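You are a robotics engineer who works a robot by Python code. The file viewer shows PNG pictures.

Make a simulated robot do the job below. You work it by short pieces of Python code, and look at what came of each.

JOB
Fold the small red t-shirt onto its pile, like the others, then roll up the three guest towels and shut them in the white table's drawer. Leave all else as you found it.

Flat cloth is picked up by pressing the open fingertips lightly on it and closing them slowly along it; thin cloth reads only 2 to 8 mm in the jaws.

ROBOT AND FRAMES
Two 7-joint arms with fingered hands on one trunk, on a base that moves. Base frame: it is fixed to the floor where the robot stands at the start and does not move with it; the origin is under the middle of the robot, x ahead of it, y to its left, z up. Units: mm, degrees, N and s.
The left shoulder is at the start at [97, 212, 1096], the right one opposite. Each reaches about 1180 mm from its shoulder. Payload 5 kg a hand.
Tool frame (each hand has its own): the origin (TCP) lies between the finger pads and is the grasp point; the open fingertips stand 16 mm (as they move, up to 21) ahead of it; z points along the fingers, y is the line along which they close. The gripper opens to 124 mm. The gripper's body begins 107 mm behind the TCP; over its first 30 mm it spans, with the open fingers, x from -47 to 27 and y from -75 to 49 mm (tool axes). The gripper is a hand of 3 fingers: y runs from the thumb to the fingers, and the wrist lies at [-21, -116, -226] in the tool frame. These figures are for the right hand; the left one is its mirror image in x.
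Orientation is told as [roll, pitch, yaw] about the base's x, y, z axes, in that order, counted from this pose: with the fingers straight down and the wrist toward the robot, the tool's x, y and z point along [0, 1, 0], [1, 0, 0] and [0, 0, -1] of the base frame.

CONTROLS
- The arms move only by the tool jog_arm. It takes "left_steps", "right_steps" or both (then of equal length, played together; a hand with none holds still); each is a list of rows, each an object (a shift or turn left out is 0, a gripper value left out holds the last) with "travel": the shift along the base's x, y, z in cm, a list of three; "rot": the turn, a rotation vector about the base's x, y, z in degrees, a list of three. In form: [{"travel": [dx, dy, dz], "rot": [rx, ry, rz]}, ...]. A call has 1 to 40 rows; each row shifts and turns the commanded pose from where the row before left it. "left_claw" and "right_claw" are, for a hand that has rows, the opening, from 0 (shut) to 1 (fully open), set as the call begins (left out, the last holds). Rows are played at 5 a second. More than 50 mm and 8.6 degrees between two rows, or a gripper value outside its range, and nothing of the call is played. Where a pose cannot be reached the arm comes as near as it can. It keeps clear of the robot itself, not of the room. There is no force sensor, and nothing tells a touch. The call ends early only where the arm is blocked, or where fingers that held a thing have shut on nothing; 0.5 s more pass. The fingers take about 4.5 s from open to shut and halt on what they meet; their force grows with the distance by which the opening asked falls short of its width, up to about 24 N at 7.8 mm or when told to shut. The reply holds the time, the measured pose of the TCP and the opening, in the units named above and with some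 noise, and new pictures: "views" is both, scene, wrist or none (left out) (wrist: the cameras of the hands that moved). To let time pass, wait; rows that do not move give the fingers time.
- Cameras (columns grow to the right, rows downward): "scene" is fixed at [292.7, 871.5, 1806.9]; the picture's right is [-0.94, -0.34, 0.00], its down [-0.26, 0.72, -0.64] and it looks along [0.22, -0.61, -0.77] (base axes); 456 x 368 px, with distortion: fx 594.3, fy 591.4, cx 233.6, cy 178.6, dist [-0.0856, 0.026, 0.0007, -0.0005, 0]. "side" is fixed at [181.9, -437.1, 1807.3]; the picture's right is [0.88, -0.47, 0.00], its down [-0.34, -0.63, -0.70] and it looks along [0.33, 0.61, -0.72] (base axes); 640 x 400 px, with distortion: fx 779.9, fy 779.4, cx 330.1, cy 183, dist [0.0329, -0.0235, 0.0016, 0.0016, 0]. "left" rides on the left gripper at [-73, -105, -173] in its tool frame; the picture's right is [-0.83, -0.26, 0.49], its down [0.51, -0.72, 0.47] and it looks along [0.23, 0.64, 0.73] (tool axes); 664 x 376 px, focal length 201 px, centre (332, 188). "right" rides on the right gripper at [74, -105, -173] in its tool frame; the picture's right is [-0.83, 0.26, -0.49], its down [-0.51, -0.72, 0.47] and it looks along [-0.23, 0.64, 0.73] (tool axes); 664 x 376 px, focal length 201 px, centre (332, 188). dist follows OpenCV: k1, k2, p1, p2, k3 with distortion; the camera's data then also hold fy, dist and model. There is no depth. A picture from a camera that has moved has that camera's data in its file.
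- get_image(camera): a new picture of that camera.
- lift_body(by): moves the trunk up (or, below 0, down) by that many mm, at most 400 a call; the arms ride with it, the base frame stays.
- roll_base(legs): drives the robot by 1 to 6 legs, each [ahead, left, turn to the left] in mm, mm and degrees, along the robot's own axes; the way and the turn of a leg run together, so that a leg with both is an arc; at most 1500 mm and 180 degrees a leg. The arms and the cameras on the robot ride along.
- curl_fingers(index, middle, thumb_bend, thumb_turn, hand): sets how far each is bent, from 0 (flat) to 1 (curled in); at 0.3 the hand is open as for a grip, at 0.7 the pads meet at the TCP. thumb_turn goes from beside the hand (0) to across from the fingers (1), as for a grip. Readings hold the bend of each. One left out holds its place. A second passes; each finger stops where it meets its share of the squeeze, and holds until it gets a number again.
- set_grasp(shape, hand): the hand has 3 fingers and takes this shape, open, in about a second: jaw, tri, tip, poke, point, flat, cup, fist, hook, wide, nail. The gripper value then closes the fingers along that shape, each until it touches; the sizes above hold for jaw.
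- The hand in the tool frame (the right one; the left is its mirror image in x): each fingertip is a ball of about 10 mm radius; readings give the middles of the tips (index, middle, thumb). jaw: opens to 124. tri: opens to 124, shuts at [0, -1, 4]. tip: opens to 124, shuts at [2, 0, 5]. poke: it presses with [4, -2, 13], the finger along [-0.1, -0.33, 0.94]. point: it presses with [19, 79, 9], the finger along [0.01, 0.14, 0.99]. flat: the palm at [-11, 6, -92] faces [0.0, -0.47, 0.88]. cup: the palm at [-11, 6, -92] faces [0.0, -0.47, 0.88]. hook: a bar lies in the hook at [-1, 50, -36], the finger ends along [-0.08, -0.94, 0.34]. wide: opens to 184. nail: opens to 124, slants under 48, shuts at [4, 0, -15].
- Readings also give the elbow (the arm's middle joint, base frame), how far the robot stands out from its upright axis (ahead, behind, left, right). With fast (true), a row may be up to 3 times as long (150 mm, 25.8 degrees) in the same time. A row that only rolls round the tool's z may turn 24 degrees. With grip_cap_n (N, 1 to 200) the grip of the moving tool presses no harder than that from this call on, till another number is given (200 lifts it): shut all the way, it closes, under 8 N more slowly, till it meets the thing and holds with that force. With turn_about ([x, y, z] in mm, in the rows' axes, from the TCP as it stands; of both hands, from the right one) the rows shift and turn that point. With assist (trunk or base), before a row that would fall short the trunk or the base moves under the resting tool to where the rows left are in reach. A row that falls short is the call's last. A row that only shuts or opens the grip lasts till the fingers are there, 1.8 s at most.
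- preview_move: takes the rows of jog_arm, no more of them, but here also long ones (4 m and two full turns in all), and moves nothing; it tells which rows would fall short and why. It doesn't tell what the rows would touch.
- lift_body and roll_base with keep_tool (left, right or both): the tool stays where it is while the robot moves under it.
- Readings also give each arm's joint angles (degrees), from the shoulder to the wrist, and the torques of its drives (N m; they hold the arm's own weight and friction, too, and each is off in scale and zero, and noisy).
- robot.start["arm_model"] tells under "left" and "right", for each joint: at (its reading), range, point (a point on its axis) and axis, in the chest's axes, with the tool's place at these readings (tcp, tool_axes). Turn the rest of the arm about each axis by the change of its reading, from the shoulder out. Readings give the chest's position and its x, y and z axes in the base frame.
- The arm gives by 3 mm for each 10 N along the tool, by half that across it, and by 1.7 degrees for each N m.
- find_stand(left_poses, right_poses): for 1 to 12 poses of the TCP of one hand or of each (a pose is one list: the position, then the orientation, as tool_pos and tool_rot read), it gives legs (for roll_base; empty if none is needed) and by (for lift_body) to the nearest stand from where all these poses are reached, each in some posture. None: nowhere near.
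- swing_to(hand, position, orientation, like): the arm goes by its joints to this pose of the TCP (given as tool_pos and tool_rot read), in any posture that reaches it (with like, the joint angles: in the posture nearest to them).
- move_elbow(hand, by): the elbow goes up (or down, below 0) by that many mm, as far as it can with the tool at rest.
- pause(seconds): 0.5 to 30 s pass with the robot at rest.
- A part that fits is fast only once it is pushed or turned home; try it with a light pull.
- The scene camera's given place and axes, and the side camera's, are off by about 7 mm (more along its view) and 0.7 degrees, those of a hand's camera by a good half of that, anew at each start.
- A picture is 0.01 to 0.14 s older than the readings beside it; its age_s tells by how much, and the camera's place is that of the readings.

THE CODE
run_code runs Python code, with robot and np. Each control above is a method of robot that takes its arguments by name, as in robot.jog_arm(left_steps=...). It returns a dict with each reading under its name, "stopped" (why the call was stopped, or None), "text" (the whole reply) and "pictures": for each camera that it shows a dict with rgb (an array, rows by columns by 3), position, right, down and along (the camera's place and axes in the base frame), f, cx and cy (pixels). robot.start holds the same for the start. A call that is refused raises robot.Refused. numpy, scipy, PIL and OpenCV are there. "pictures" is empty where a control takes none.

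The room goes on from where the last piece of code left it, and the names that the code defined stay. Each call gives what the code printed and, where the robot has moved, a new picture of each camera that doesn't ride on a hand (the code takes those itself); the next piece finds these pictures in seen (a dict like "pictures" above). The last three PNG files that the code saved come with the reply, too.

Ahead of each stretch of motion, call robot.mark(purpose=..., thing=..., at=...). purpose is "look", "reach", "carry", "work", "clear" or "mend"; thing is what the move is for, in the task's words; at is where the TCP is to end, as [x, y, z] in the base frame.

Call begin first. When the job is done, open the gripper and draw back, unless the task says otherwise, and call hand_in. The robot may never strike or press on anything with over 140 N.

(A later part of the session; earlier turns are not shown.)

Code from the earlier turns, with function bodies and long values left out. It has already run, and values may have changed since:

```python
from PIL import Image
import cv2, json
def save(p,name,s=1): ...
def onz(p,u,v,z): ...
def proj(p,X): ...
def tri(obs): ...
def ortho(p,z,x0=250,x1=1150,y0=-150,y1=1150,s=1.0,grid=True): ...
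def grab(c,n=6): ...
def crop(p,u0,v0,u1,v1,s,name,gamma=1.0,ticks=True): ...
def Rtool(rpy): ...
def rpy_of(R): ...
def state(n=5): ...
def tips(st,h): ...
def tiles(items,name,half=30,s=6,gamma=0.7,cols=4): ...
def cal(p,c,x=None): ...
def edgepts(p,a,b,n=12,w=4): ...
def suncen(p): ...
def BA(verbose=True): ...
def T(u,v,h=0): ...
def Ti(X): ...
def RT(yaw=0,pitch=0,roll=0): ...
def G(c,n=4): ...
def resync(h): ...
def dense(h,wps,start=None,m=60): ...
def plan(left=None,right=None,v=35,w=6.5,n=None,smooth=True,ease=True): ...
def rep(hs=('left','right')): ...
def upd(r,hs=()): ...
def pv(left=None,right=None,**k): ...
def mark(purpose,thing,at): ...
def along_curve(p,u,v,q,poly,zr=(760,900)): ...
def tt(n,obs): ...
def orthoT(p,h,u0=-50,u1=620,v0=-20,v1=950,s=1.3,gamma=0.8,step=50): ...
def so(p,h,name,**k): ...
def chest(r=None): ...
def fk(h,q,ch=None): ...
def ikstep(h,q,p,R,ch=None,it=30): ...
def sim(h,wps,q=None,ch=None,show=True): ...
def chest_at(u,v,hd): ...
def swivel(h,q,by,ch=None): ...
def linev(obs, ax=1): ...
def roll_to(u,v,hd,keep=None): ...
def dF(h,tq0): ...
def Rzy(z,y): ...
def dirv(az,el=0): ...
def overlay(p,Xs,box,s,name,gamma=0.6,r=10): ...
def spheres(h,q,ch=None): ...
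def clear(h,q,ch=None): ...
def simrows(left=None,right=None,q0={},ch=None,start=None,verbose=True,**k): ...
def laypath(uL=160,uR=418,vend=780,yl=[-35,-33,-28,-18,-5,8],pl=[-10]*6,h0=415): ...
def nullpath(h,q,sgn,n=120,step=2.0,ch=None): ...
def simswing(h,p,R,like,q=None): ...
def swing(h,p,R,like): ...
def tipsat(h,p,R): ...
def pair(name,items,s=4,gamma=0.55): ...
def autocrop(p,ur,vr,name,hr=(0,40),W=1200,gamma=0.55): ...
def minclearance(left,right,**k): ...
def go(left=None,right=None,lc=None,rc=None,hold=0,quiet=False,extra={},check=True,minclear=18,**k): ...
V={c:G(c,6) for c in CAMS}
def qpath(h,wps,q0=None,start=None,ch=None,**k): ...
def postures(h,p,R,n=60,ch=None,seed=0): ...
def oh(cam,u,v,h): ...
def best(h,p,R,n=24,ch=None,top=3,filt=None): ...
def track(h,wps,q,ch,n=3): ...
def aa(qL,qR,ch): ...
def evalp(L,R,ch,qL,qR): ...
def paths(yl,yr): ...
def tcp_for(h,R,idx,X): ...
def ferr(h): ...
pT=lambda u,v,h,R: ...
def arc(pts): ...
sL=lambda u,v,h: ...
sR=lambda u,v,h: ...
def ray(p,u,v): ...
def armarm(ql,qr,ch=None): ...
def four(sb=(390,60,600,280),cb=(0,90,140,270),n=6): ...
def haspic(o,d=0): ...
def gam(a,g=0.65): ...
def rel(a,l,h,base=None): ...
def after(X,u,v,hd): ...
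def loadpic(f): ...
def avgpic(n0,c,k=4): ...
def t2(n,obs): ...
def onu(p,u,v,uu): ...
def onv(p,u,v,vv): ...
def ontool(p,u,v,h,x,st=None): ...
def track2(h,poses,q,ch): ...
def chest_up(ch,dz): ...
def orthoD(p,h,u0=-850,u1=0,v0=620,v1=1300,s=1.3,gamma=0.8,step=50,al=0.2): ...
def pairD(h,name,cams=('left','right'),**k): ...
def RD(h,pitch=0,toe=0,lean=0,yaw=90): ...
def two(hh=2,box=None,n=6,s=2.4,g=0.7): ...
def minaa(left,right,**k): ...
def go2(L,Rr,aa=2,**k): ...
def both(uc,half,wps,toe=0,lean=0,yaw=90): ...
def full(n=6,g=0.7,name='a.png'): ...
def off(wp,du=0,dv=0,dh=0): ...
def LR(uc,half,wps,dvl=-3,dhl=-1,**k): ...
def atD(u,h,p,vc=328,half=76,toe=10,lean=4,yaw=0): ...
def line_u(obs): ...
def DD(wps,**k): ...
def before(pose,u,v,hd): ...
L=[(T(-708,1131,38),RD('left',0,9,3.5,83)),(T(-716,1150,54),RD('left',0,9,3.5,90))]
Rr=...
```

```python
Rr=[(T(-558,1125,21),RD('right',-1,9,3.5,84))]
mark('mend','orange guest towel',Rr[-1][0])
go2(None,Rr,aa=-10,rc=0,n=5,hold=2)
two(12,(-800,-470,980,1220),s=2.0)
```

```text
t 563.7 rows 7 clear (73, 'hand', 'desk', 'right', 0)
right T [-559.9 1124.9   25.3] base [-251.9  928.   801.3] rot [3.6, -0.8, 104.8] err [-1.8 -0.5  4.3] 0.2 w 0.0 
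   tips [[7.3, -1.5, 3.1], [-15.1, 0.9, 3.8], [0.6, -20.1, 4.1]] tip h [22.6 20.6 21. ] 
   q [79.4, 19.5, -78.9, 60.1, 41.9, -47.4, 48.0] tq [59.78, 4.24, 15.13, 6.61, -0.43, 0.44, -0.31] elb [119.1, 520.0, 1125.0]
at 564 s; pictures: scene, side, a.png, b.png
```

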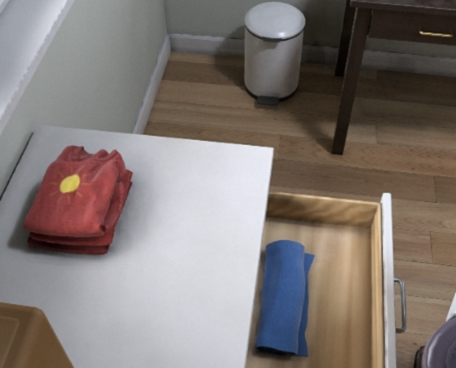

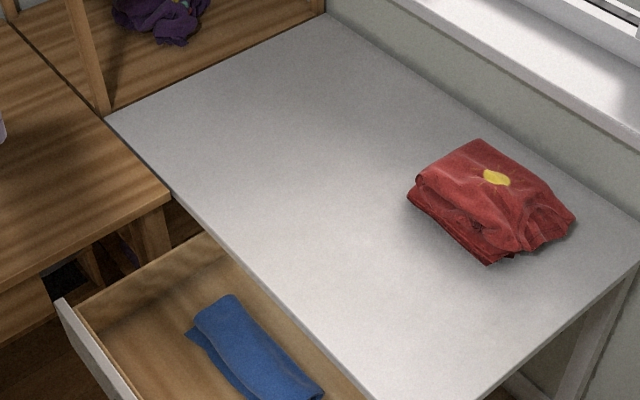

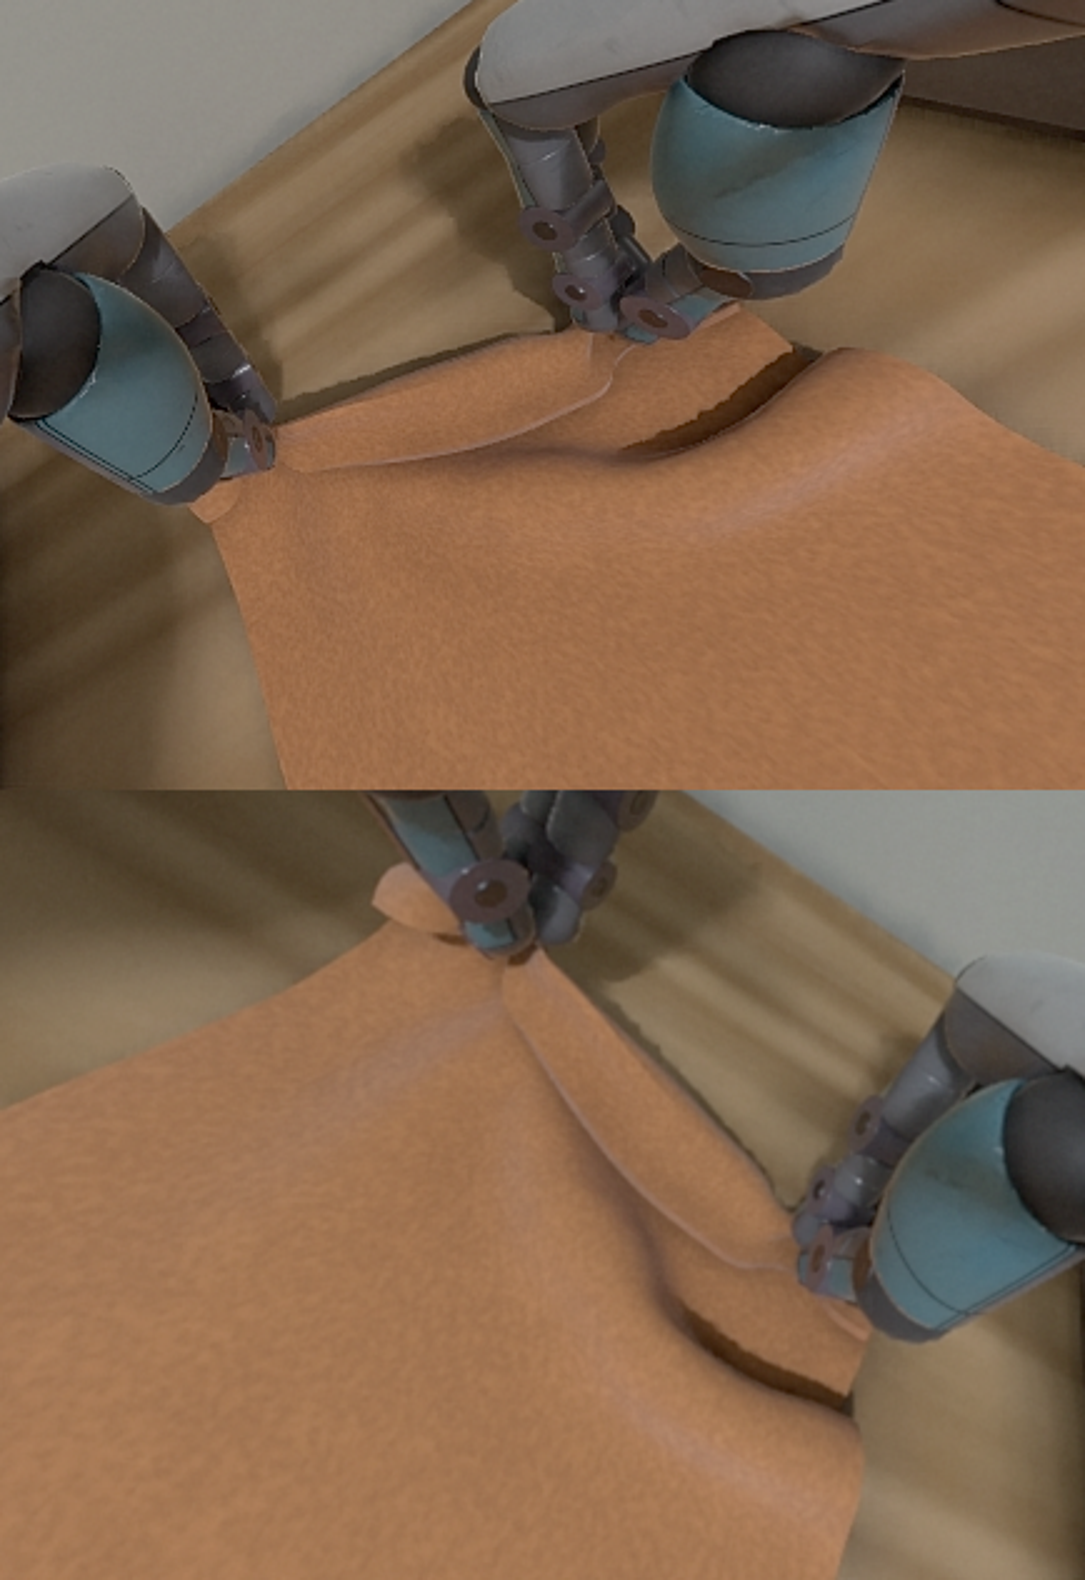

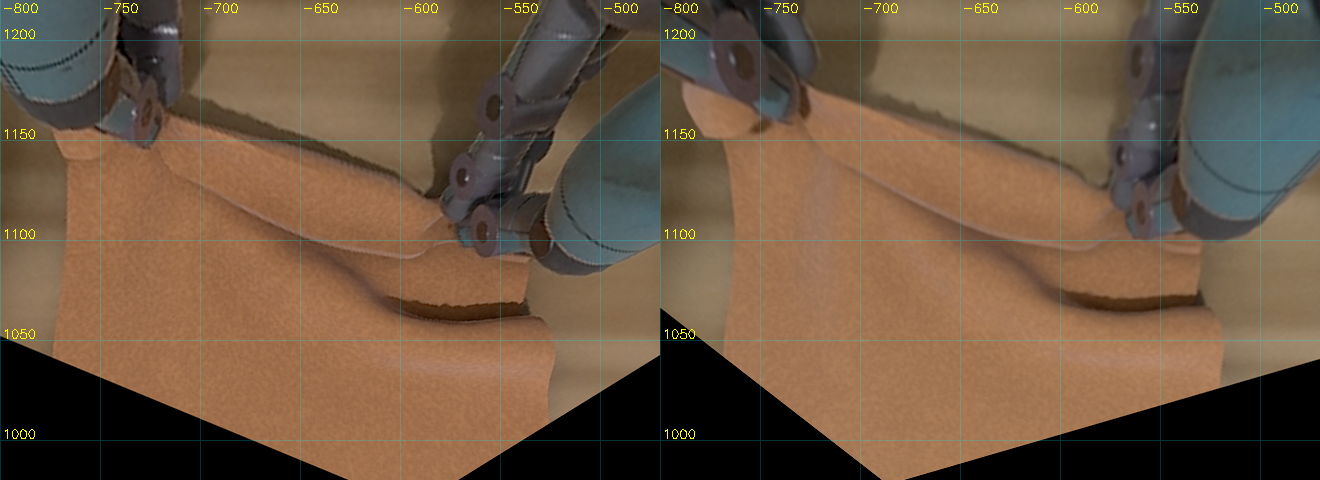

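```python
Rr=[(T(-558,1128,42),RD('right',-1,9,3.5,85))]
mark('mend','orange guest towel',T(-557,1150,58))
go2(None,Rr,aa=-10,n=3)
two(12,(-800,-470,980,1220),s=2.0)
```

```text
t 565.2 rows 3 clear (80, 'hand', 'desk', 'right', 0)
right T [-559.4 1128.3   42.3] base [-252.1  931.4  818.3] rot [3.5, -0.9, 105.8] err [-1.4 -0.   0.3] 0.1 w 0.0 
   tips [[8.6, -6.5, 0.7], [-15.5, -0.2, 3.9], [-1.6, -17.0, 2.8]] tip h [42.  37.5 39.1] 
   q [80.2, 20.2, -78.3, 61.4, 43.1, -48.2, 46.3] tq [67.07, 4.47, 20.19, 8.22, -0.51, 0.88, -0.34] elb [122.9, 522.3, 1131.8]
at 565 s; pictures: scene, side, a.png, b.png
```

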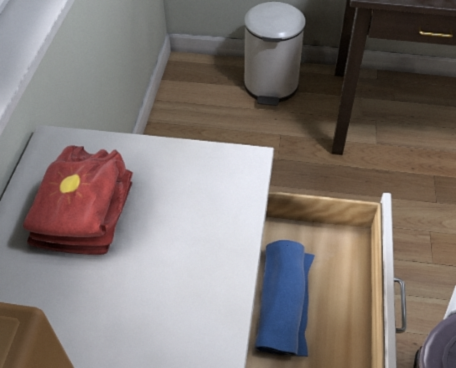

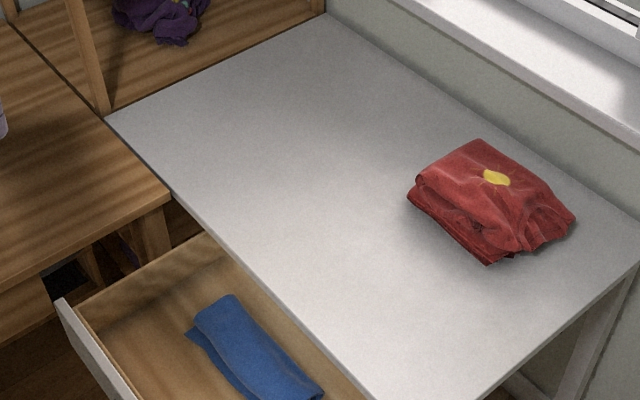

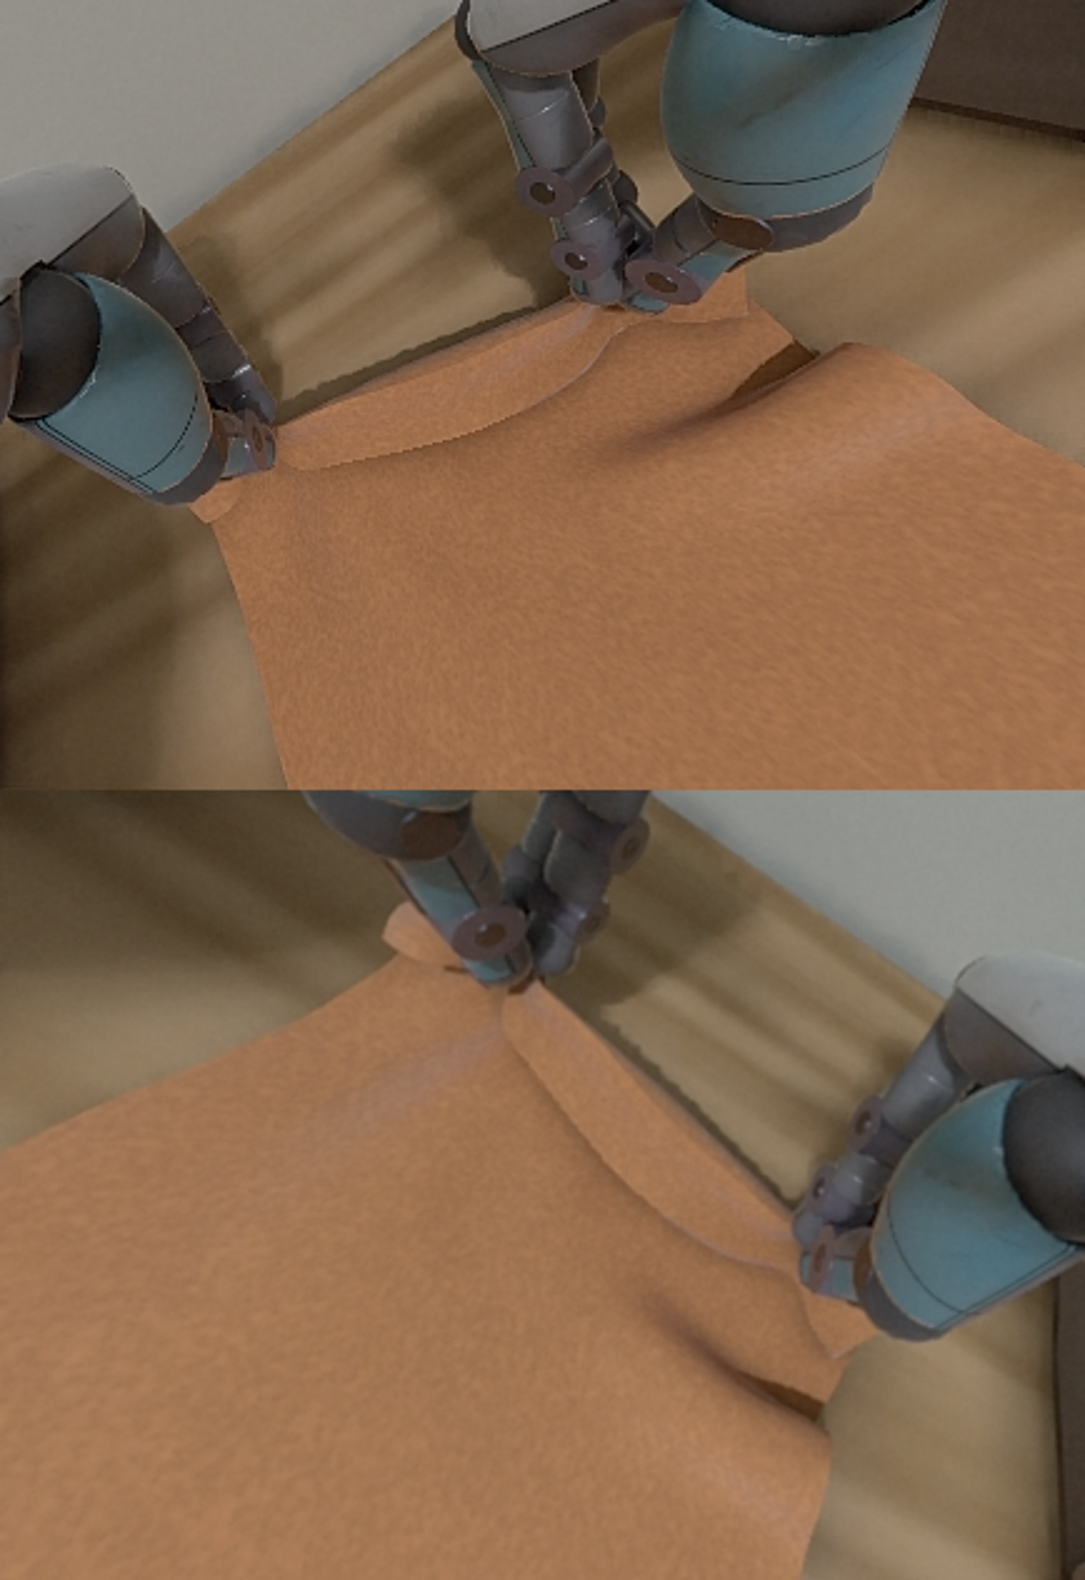

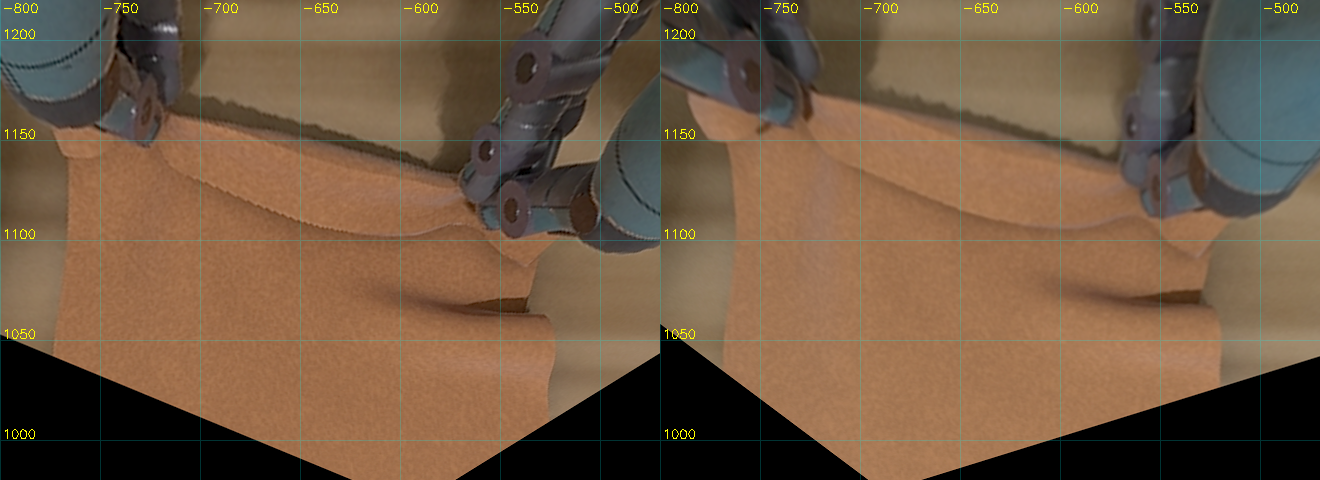

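```python
Rr=[(T(-556,1157,55),RD('right',0,9,3.5,90))]
mark('mend','orange guest towel',Rr[-1][0])
go2(None,Rr,aa=-10,n=4)
two(9,(-800,-470,940,1220),s=2.0)
```

```text
t 566.5 rows 4 clear (98, 'hand', 'desk', 'right', 0)
right T [-557.7 1157.4   54.6] base [-256.4  960.2  830.6] rot [3.5, 0.0, 111.1] err [-1.7 -0.  -0.4] 0.3 w 0.0 
   tips [[8.6, -6.5, 0.7], [-15.5, -0.2, 3.9], [-1.6, -17.0, 2.8]] tip h [54.4 49.8 51.7] 
   q [82.2, 17.0, -77.2, 52.7, 52.4, -45.3, 31.9] tq [70.35, 3.5, 17.25, 8.2, -0.49, 1.17, -0.23] elb [96.0, 531.0, 1144.9]
at 566 s; pictures: scene, side, a.png, b.png
```

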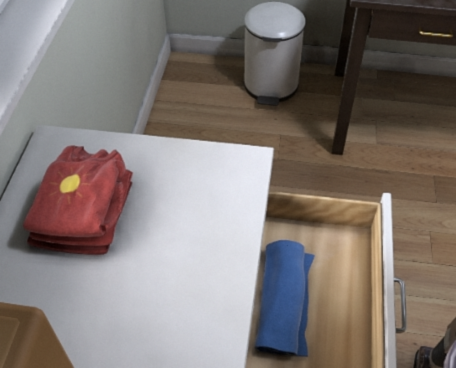

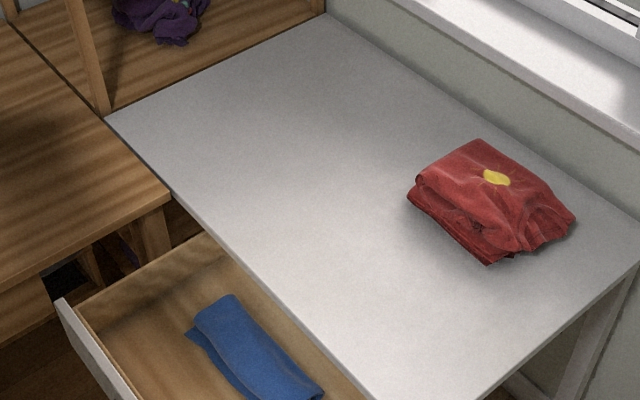

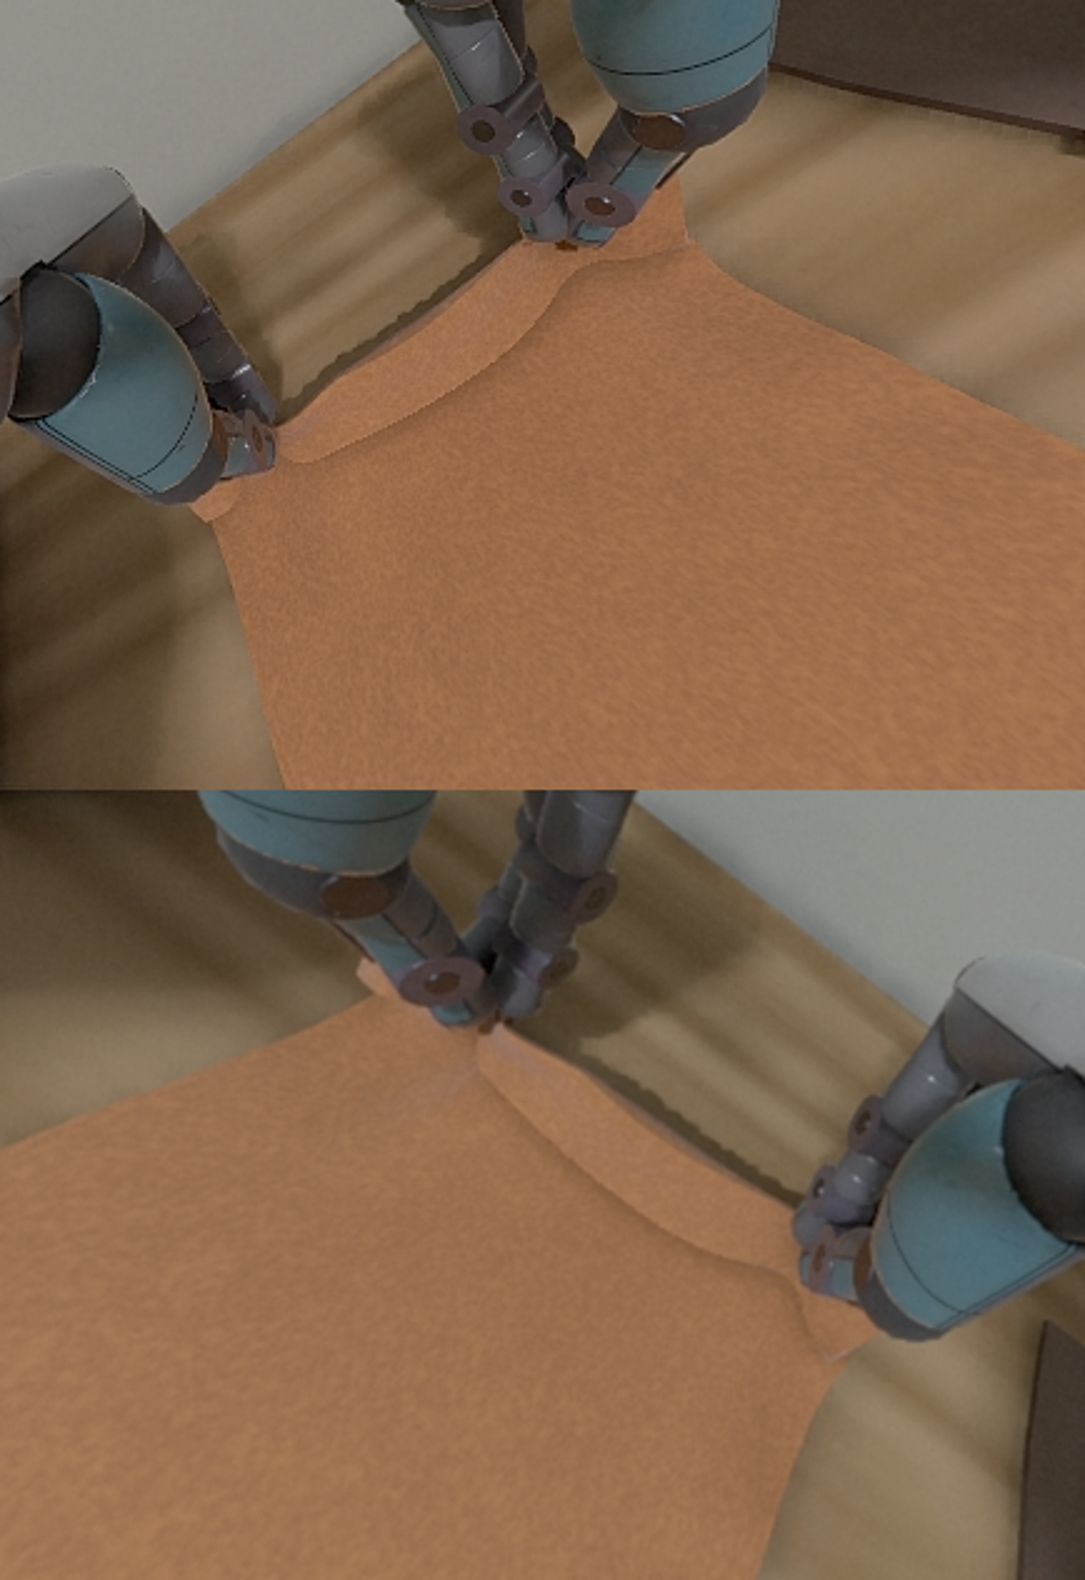

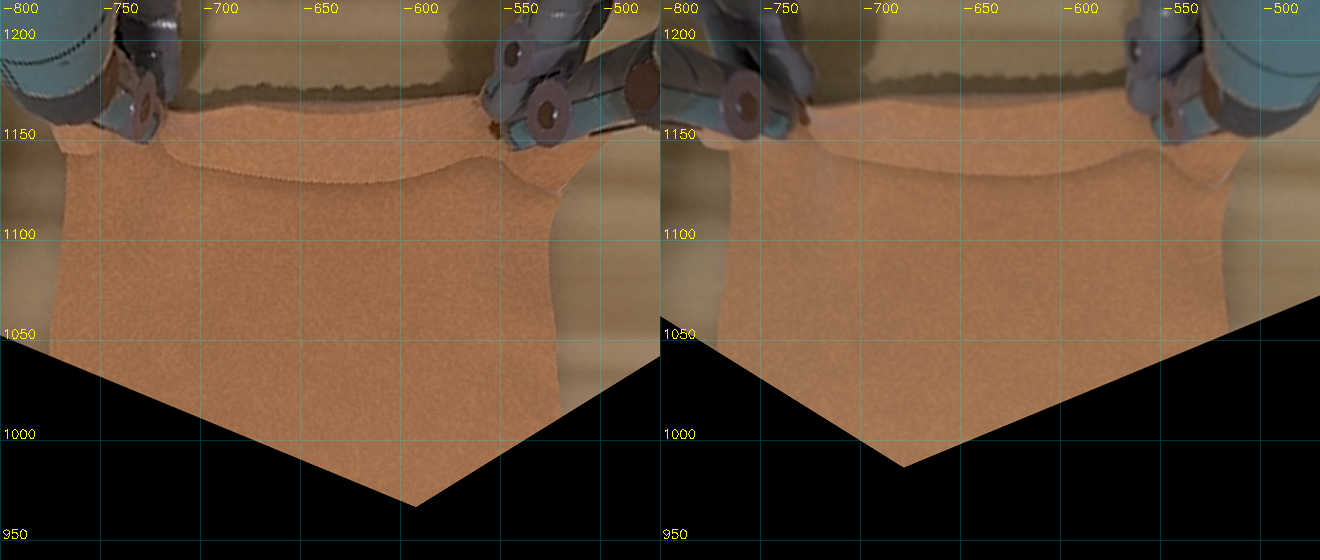

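```python
wps=[(1130,59,-12),(1104,53,-24),(1085,42,-30),(1064,36.5,-31)]
L,Rr=LR(-636,80,wps,dvl=-5.5,dhl=-4,toe=8,lean=3.5)
mark('work','orange guest towel',Rr[-1][0])
go2(L,Rr,aa=-10,v=13,w=6)
two(9,(-800,-470,940,1220),s=2.0)
```

```text
t 568.7 rows 10 clear (70, 'fore', 'towels', 'right', 9)
left T [-718.  1058.1   33.9] base [-392.9  830.2  809.9] rot [-3.5, -31.0, 93.7] err [-1.9 -0.8  1.4] 0.1 w 0.0 
   tips [[-5.5, 0.6, 4.5], [14.7, 3.8, 5.6], [1.1, -10.9, 2.7]] tip h [30.6 30.3 25.9] 
   q [50.6, 33.0, -54.7, 88.4, -12.2, -37.3, 69.0] tq [29.86, 5.91, 18.43, 13.04, -0.51, 0.65, 0.13] elb [-631.2, 231.0, 997.0]
right T [-557.8 1064.1   36. ] base [-237.4  868.9  812. ] rot [3.2, -30.9, 109.8] err [-1.8 -0.3 -0.5] 0.3 w 0.0 
   tips [[8.6, -6.5, 0.7], [-15.1, -0.5, 6.0], [-1.6, -17.0, 2.8]] tip h [32.5 29.9 24.8] 
   q [59.2, 30.0, -66.2, 84.5, -12.2, -36.8, 74.9] tq [53.52, 8.0, 20.51, 13.71, -0.89, 0.49, -0.26] elb [219.0, 421.9, 1023.1]
at 569 s; pictures: scene, side, a.png, b.png
```

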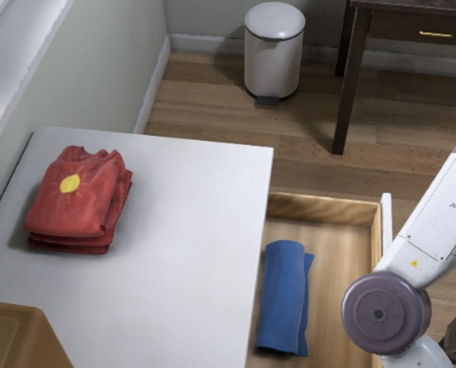

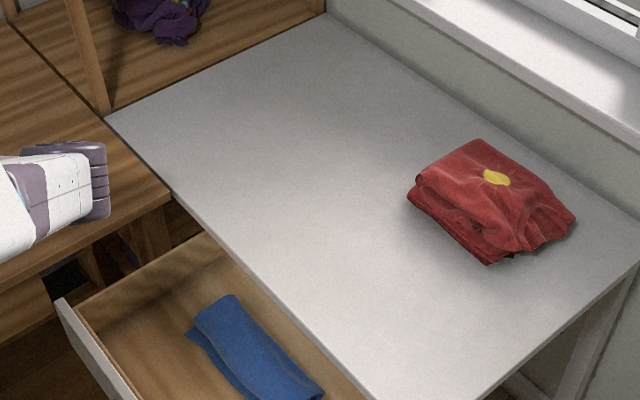

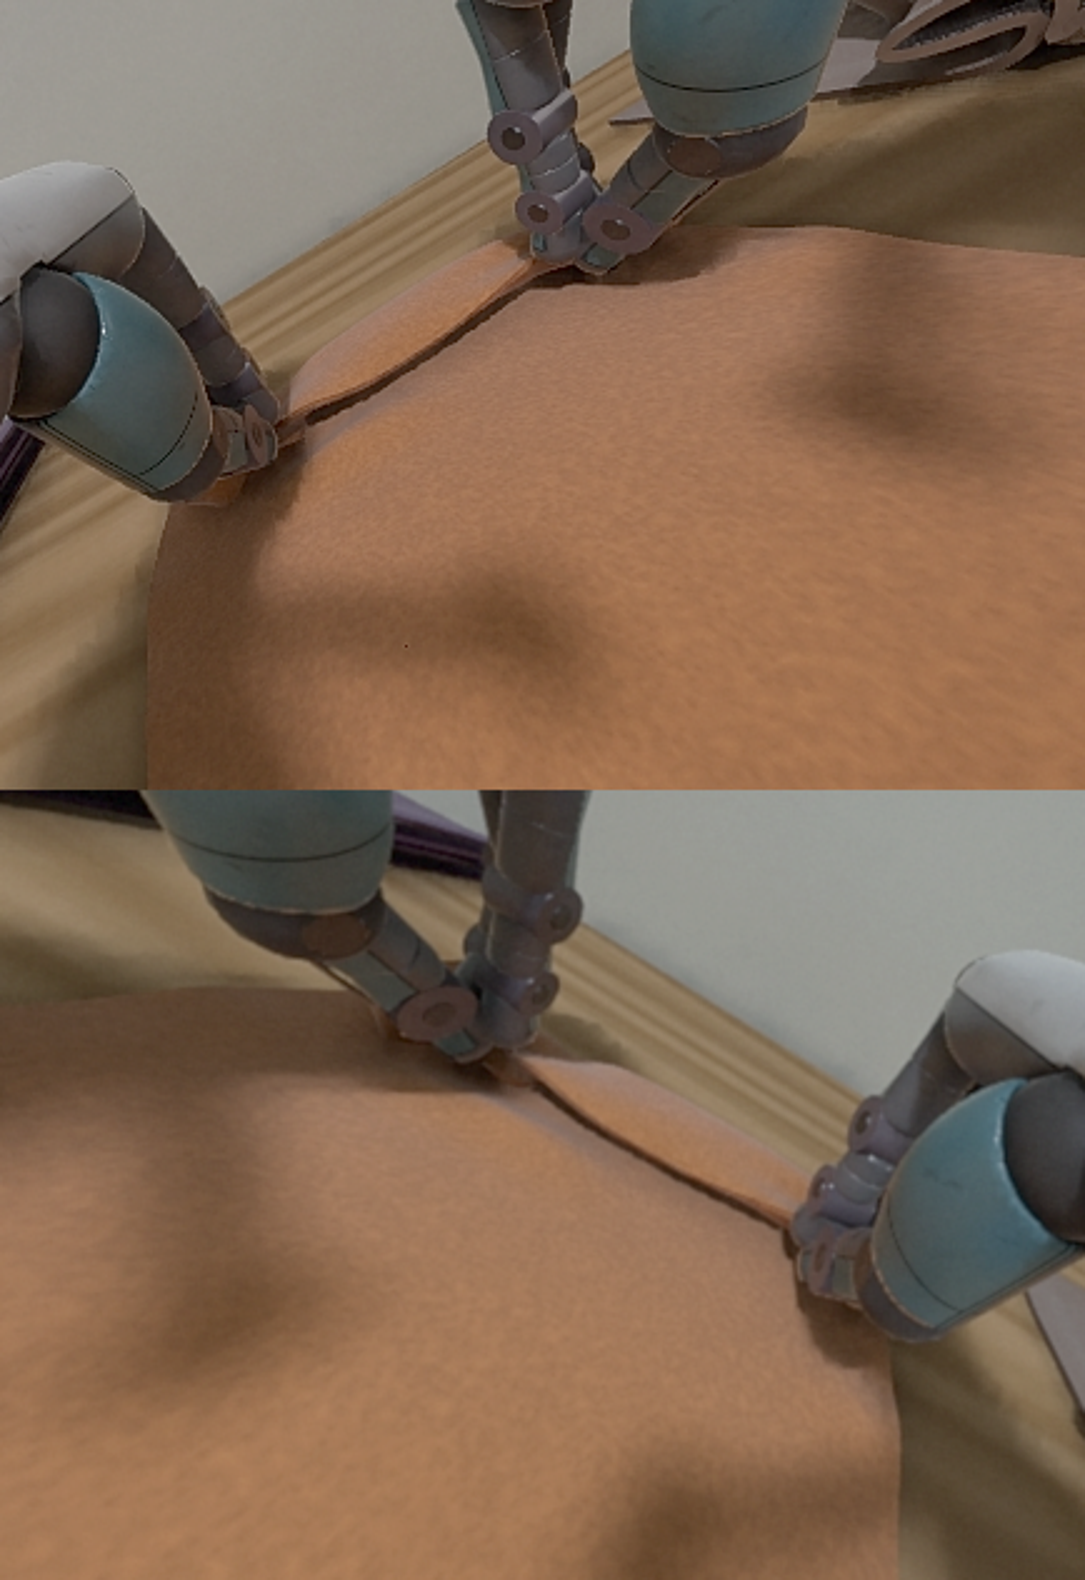

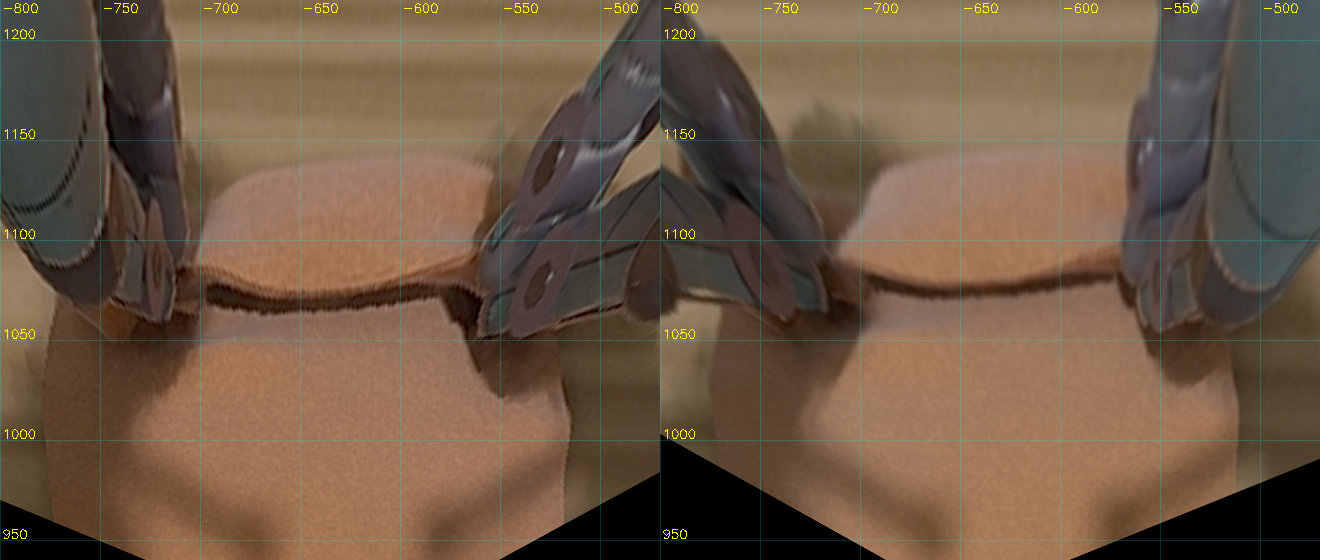

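```python
for c in ['left','right']: V[c]=G(c,16)
a=gam(V['left']['rgb'][135:265,300:520],0.6);b=gam(V['right']['rgb'][130:280,130:350],0.6)
Image.fromarray(np.vstack([cv2.resize(a,None,fx=6,fy=6,interpolation=cv2.INTER_CUBIC),cv2.resize(b,None,fx=6,fy=6,interpolation=cv2.INTER_CUBIC)])).save('a.png')
print(Ti(V['left']['position']),Ti(V['right']['position']))
```

```text
[-681.81505997  868.63160372  129.72646287] [-594.84757834  887.7939532   130.61499145]
at 569 s; pictures: a.png
```

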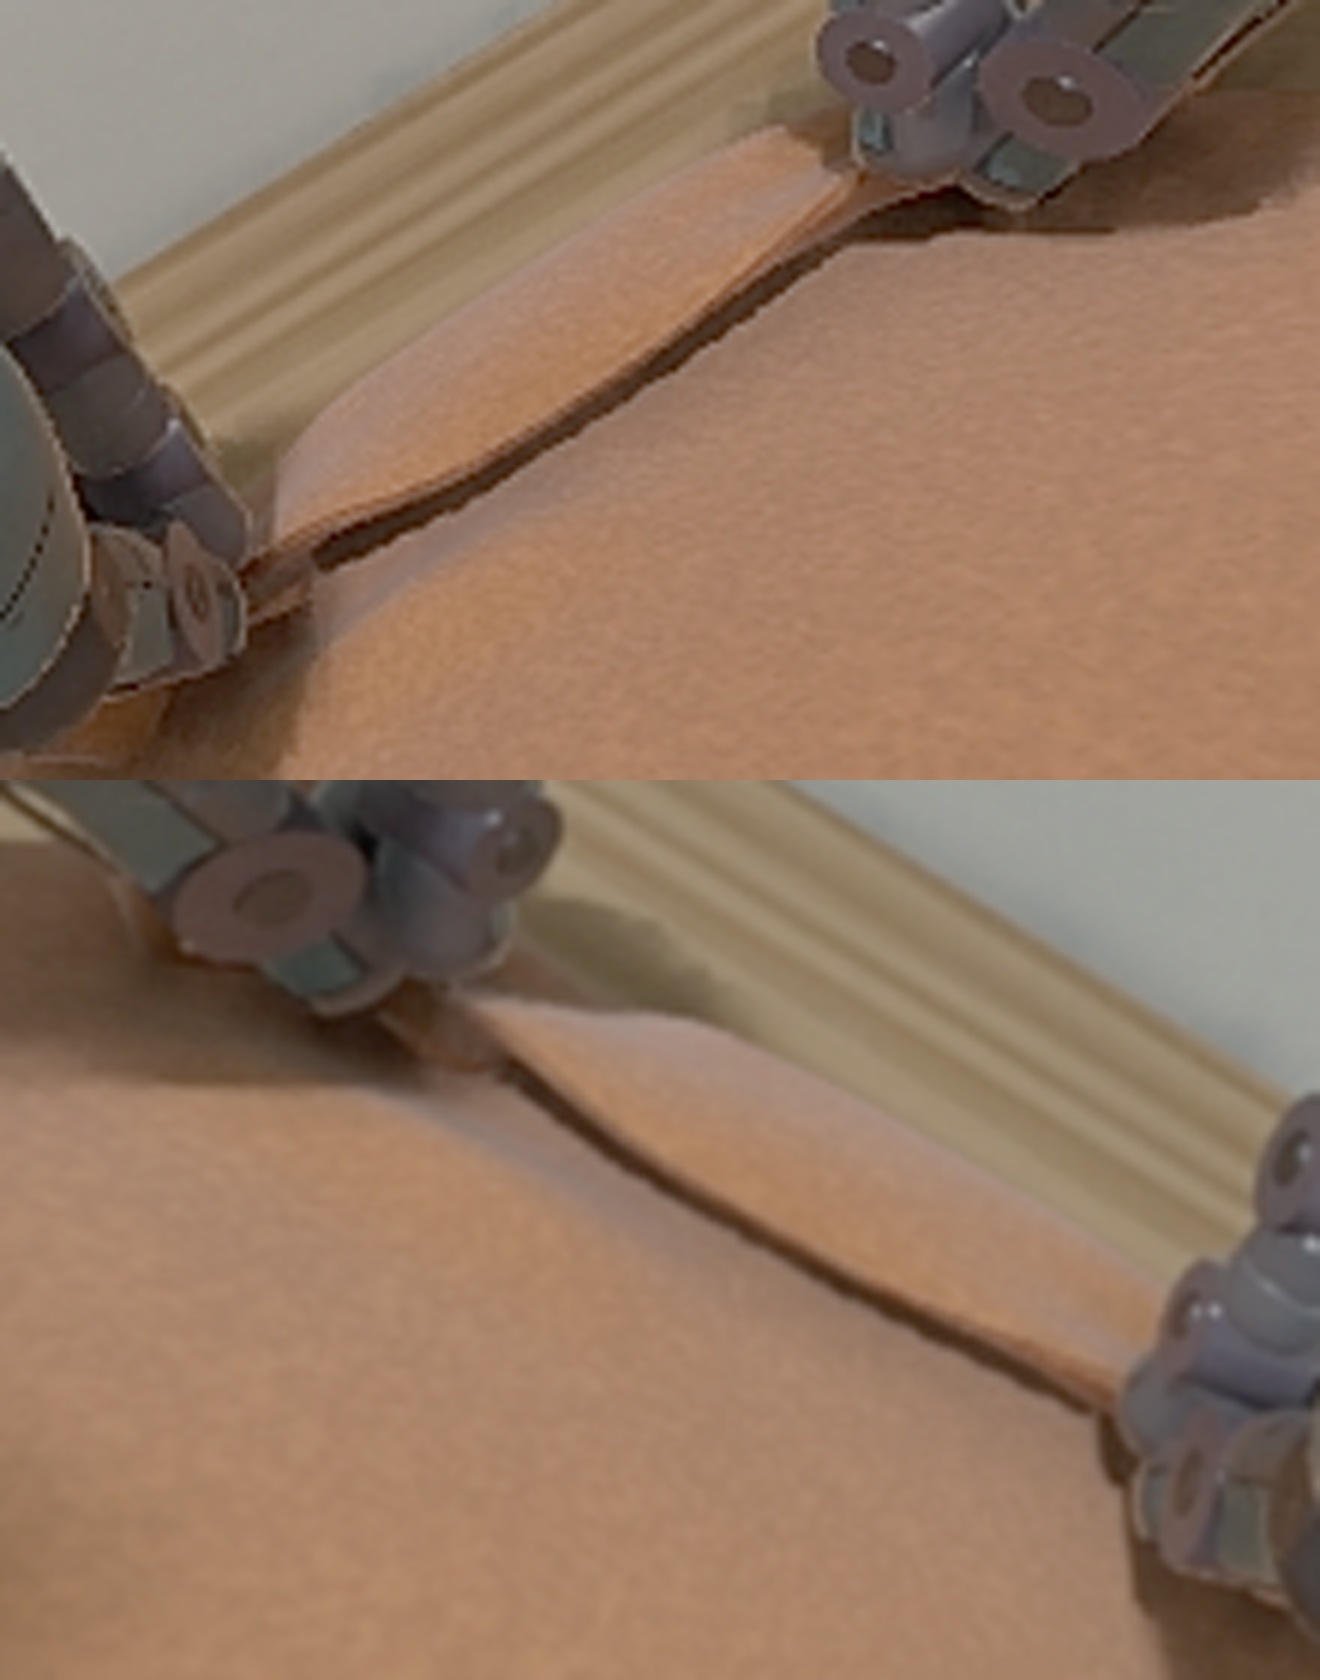

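```python
wps=[(1059,37,-24),(1053.5,36.5,-16),(1048,36,-9),(1043,35.5,-4),(1039,35.5,-1),(1036,38,0)]
L,Rr=LR(-636,80,wps,dvl=-3.5,dhl=-3.5,toe=8,lean=3.5)
mark('work','orange guest towel',Rr[-1][0])
go2(L,Rr,aa=-10,n=6,ease=False,lc=0.27,rc=0.27,quiet=True,v=9,w=8)
L,Rr=LR(-636,81,[(1037,58,3),(1070,76,7)],dvl=-2,dhl=-3,toe=8,lean=3.5)
mark('reach','orange guest towel',Rr[-1][0])
go2(L,Rr,aa=-10,v=16)
two(18,(-800,-470,980,1180),s=2.0)
```

```text
t 572.4 rows 6 clear (93, 'hand', 'desk', 'left', 0)
left T [-719.2 1067.4   73.8] base [-396.   839.   849.8] rot [-3.6, 6.9, 93.9] err [-2.  -1.1  0.8] 0.2 w 32.9 
   tips [[-7.9, 26.2, 5.0], [16.9, 26.9, 5.2], [0.4, -28.9, 4.4]] tip h [66.2 64.4 72.9] 
   q [73.4, 29.7, -64.7, 75.9, 44.8, -63.3, 39.8] tq [38.03, 2.58, 21.63, 9.24, -0.16, 1.04, 0.11] elb [-623.9, 353.1, 1108.1]
right T [-556.5 1070.    76.1] base [-237.3  875.   852.1] rot [3.7, 6.7, 110.2] err [-1.5 -0.3  0.1] 0.5 w 32.9 
   tips [[7.8, 27.5, 5.0], [-14.8, 26.7, 5.2], [-0.3, -28.2, 4.0]] tip h [68.4 66.9 75.4] 
   q [81.4, 25.0, -77.3, 71.4, 51.4, -57.8, 41.1] tq [64.63, 4.72, 21.45, 8.67, -0.5, 1.04, -0.25] elb [161.9, 521.0, 1146.9]
at 572 s; pictures: scene, side, a.png, b.png
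```

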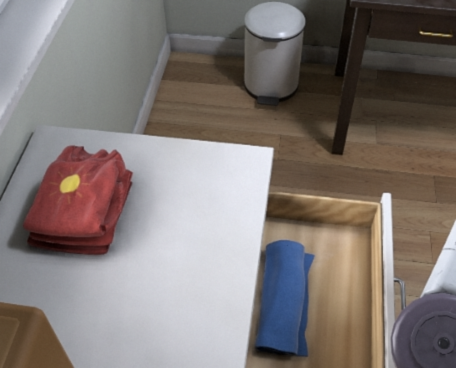

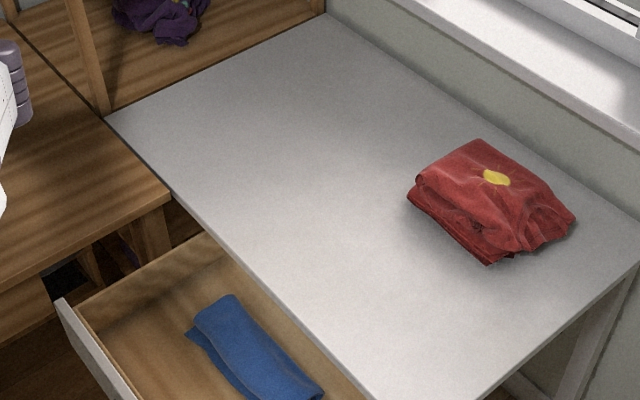

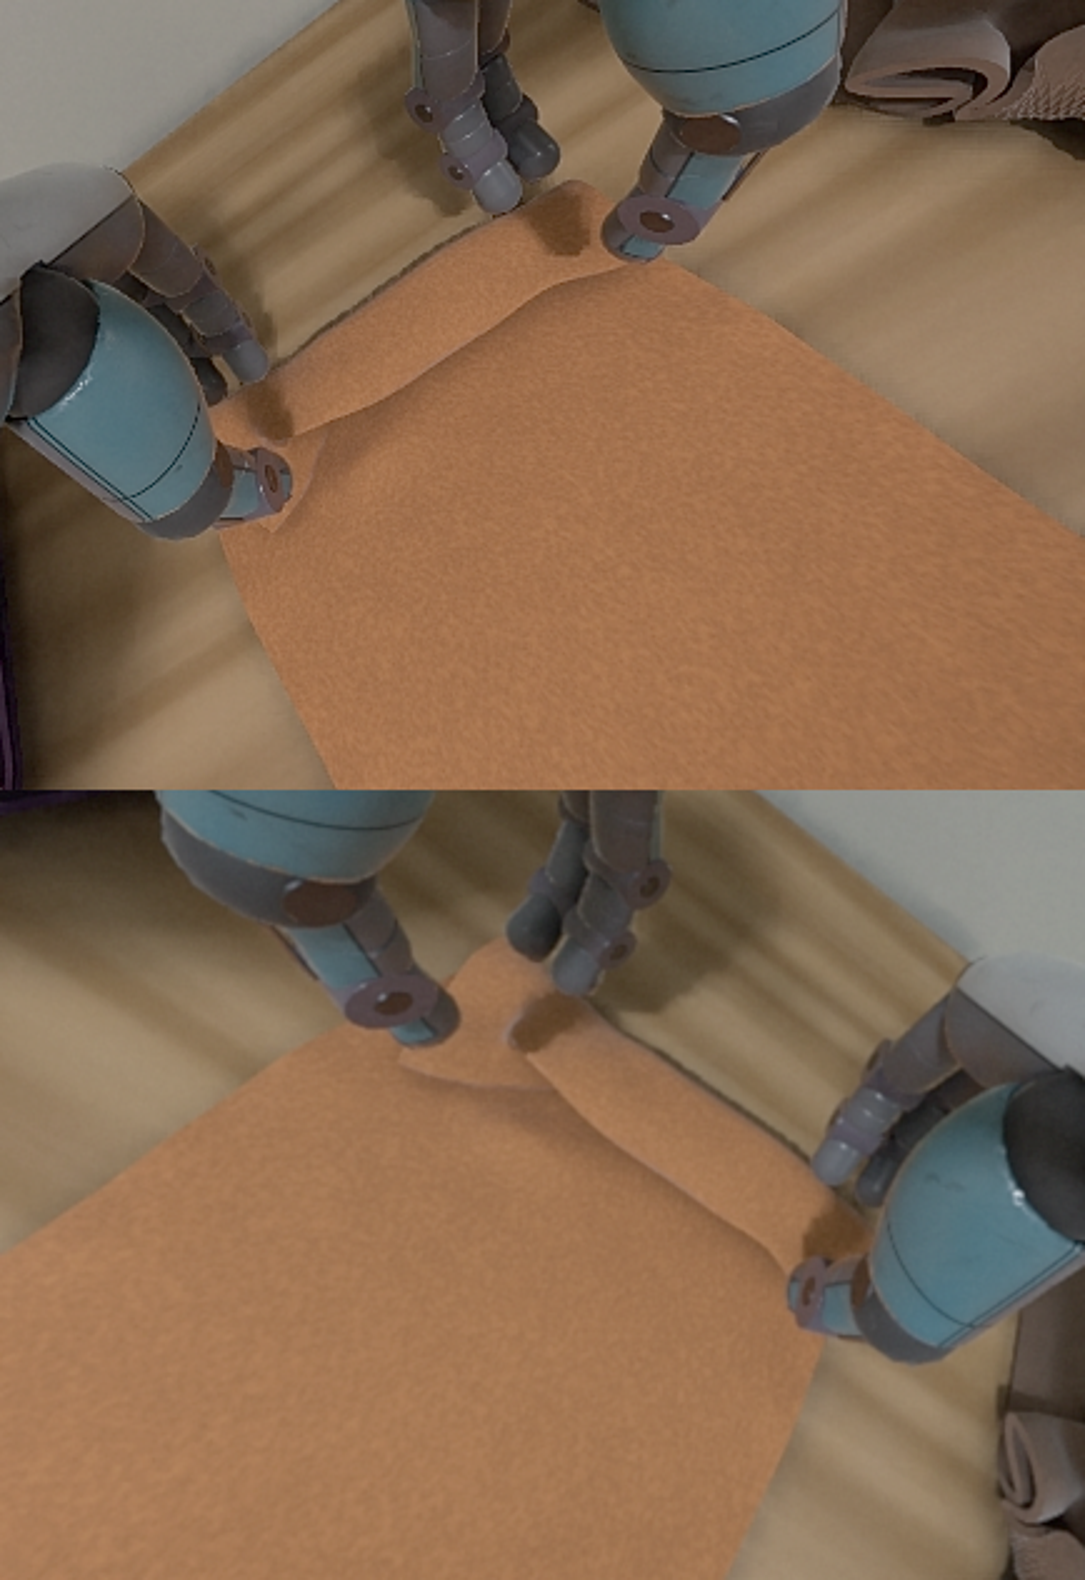

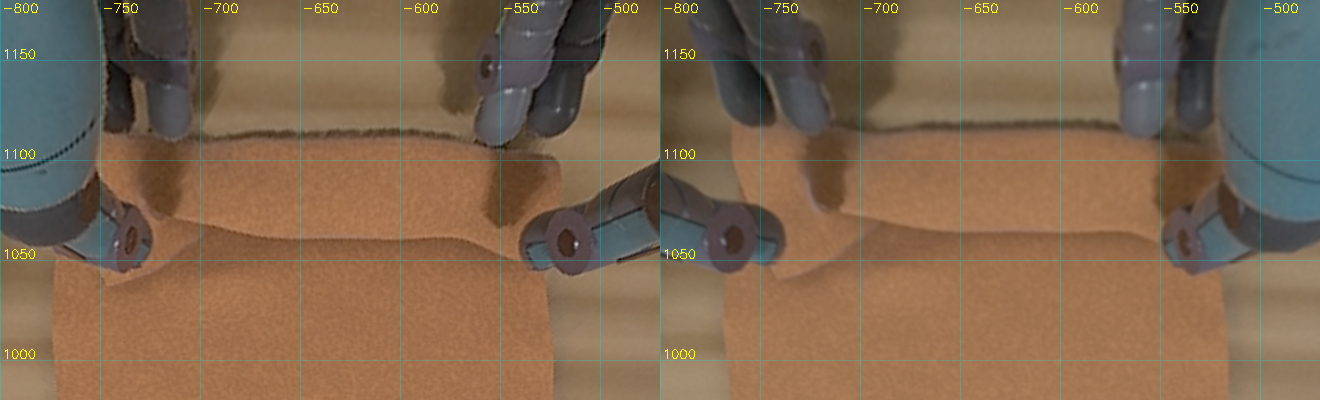

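```python
L,Rr=LR(-640,78,[(1097,64,7),(1101,44,6),(1101,23,5.5)],dvl=0,dhl=-3,toe=10,lean=3.5)
mark('reach','orange guest towel',Rr[-1][0])
go2(L,Rr,aa=-10,v=17)
two(14,(-800,-470,980,1180),s=2.0)
```

```text
t 574.0 rows 6 clear (70, 'hand', 'desk', 'left', 5)
left T [-719.6 1100.5   20.8] base [-403.2  871.3  796.8] rot [-3.8, 5.7, 91.9] err [-1.5 -0.9  0.8] 0.4 w 32.9 
   tips [[-7.9, 26.2, 5.0], [16.9, 26.9, 5.2], [0.4, -28.9, 4.4]] tip h [13.8 11.9 19.3] 
   q [72.9, 25.5, -66.0, 64.5, 46.3, -54.7, 33.1] tq [39.31, 2.29, 18.38, 8.96, -0.13, 1.18, 0.16] elb [-593.0, 368.0, 1097.1]
right T [-563.5 1101.4   25.2] base [-250.6  904.2  801.2] rot [3.3, 5.7, 111.8] err [-1.6  0.   2.2] 0.3 w 33.2 
   tips [[7.8, 27.5, 5.0], [-14.8, 26.7, 5.2], [-0.3, -28.2, 4.0]] tip h [17.9 16.5 24. ] 
   q [79.5, 19.5, -77.3, 59.6, 51.9, -51.1, 34.3] tq [62.95, 3.04, 16.31, 7.45, -0.21, 0.57, -0.33] elb [118.1, 521.0, 1127.9]
at 574 s; pictures: scene, side, a.png, b.png
```

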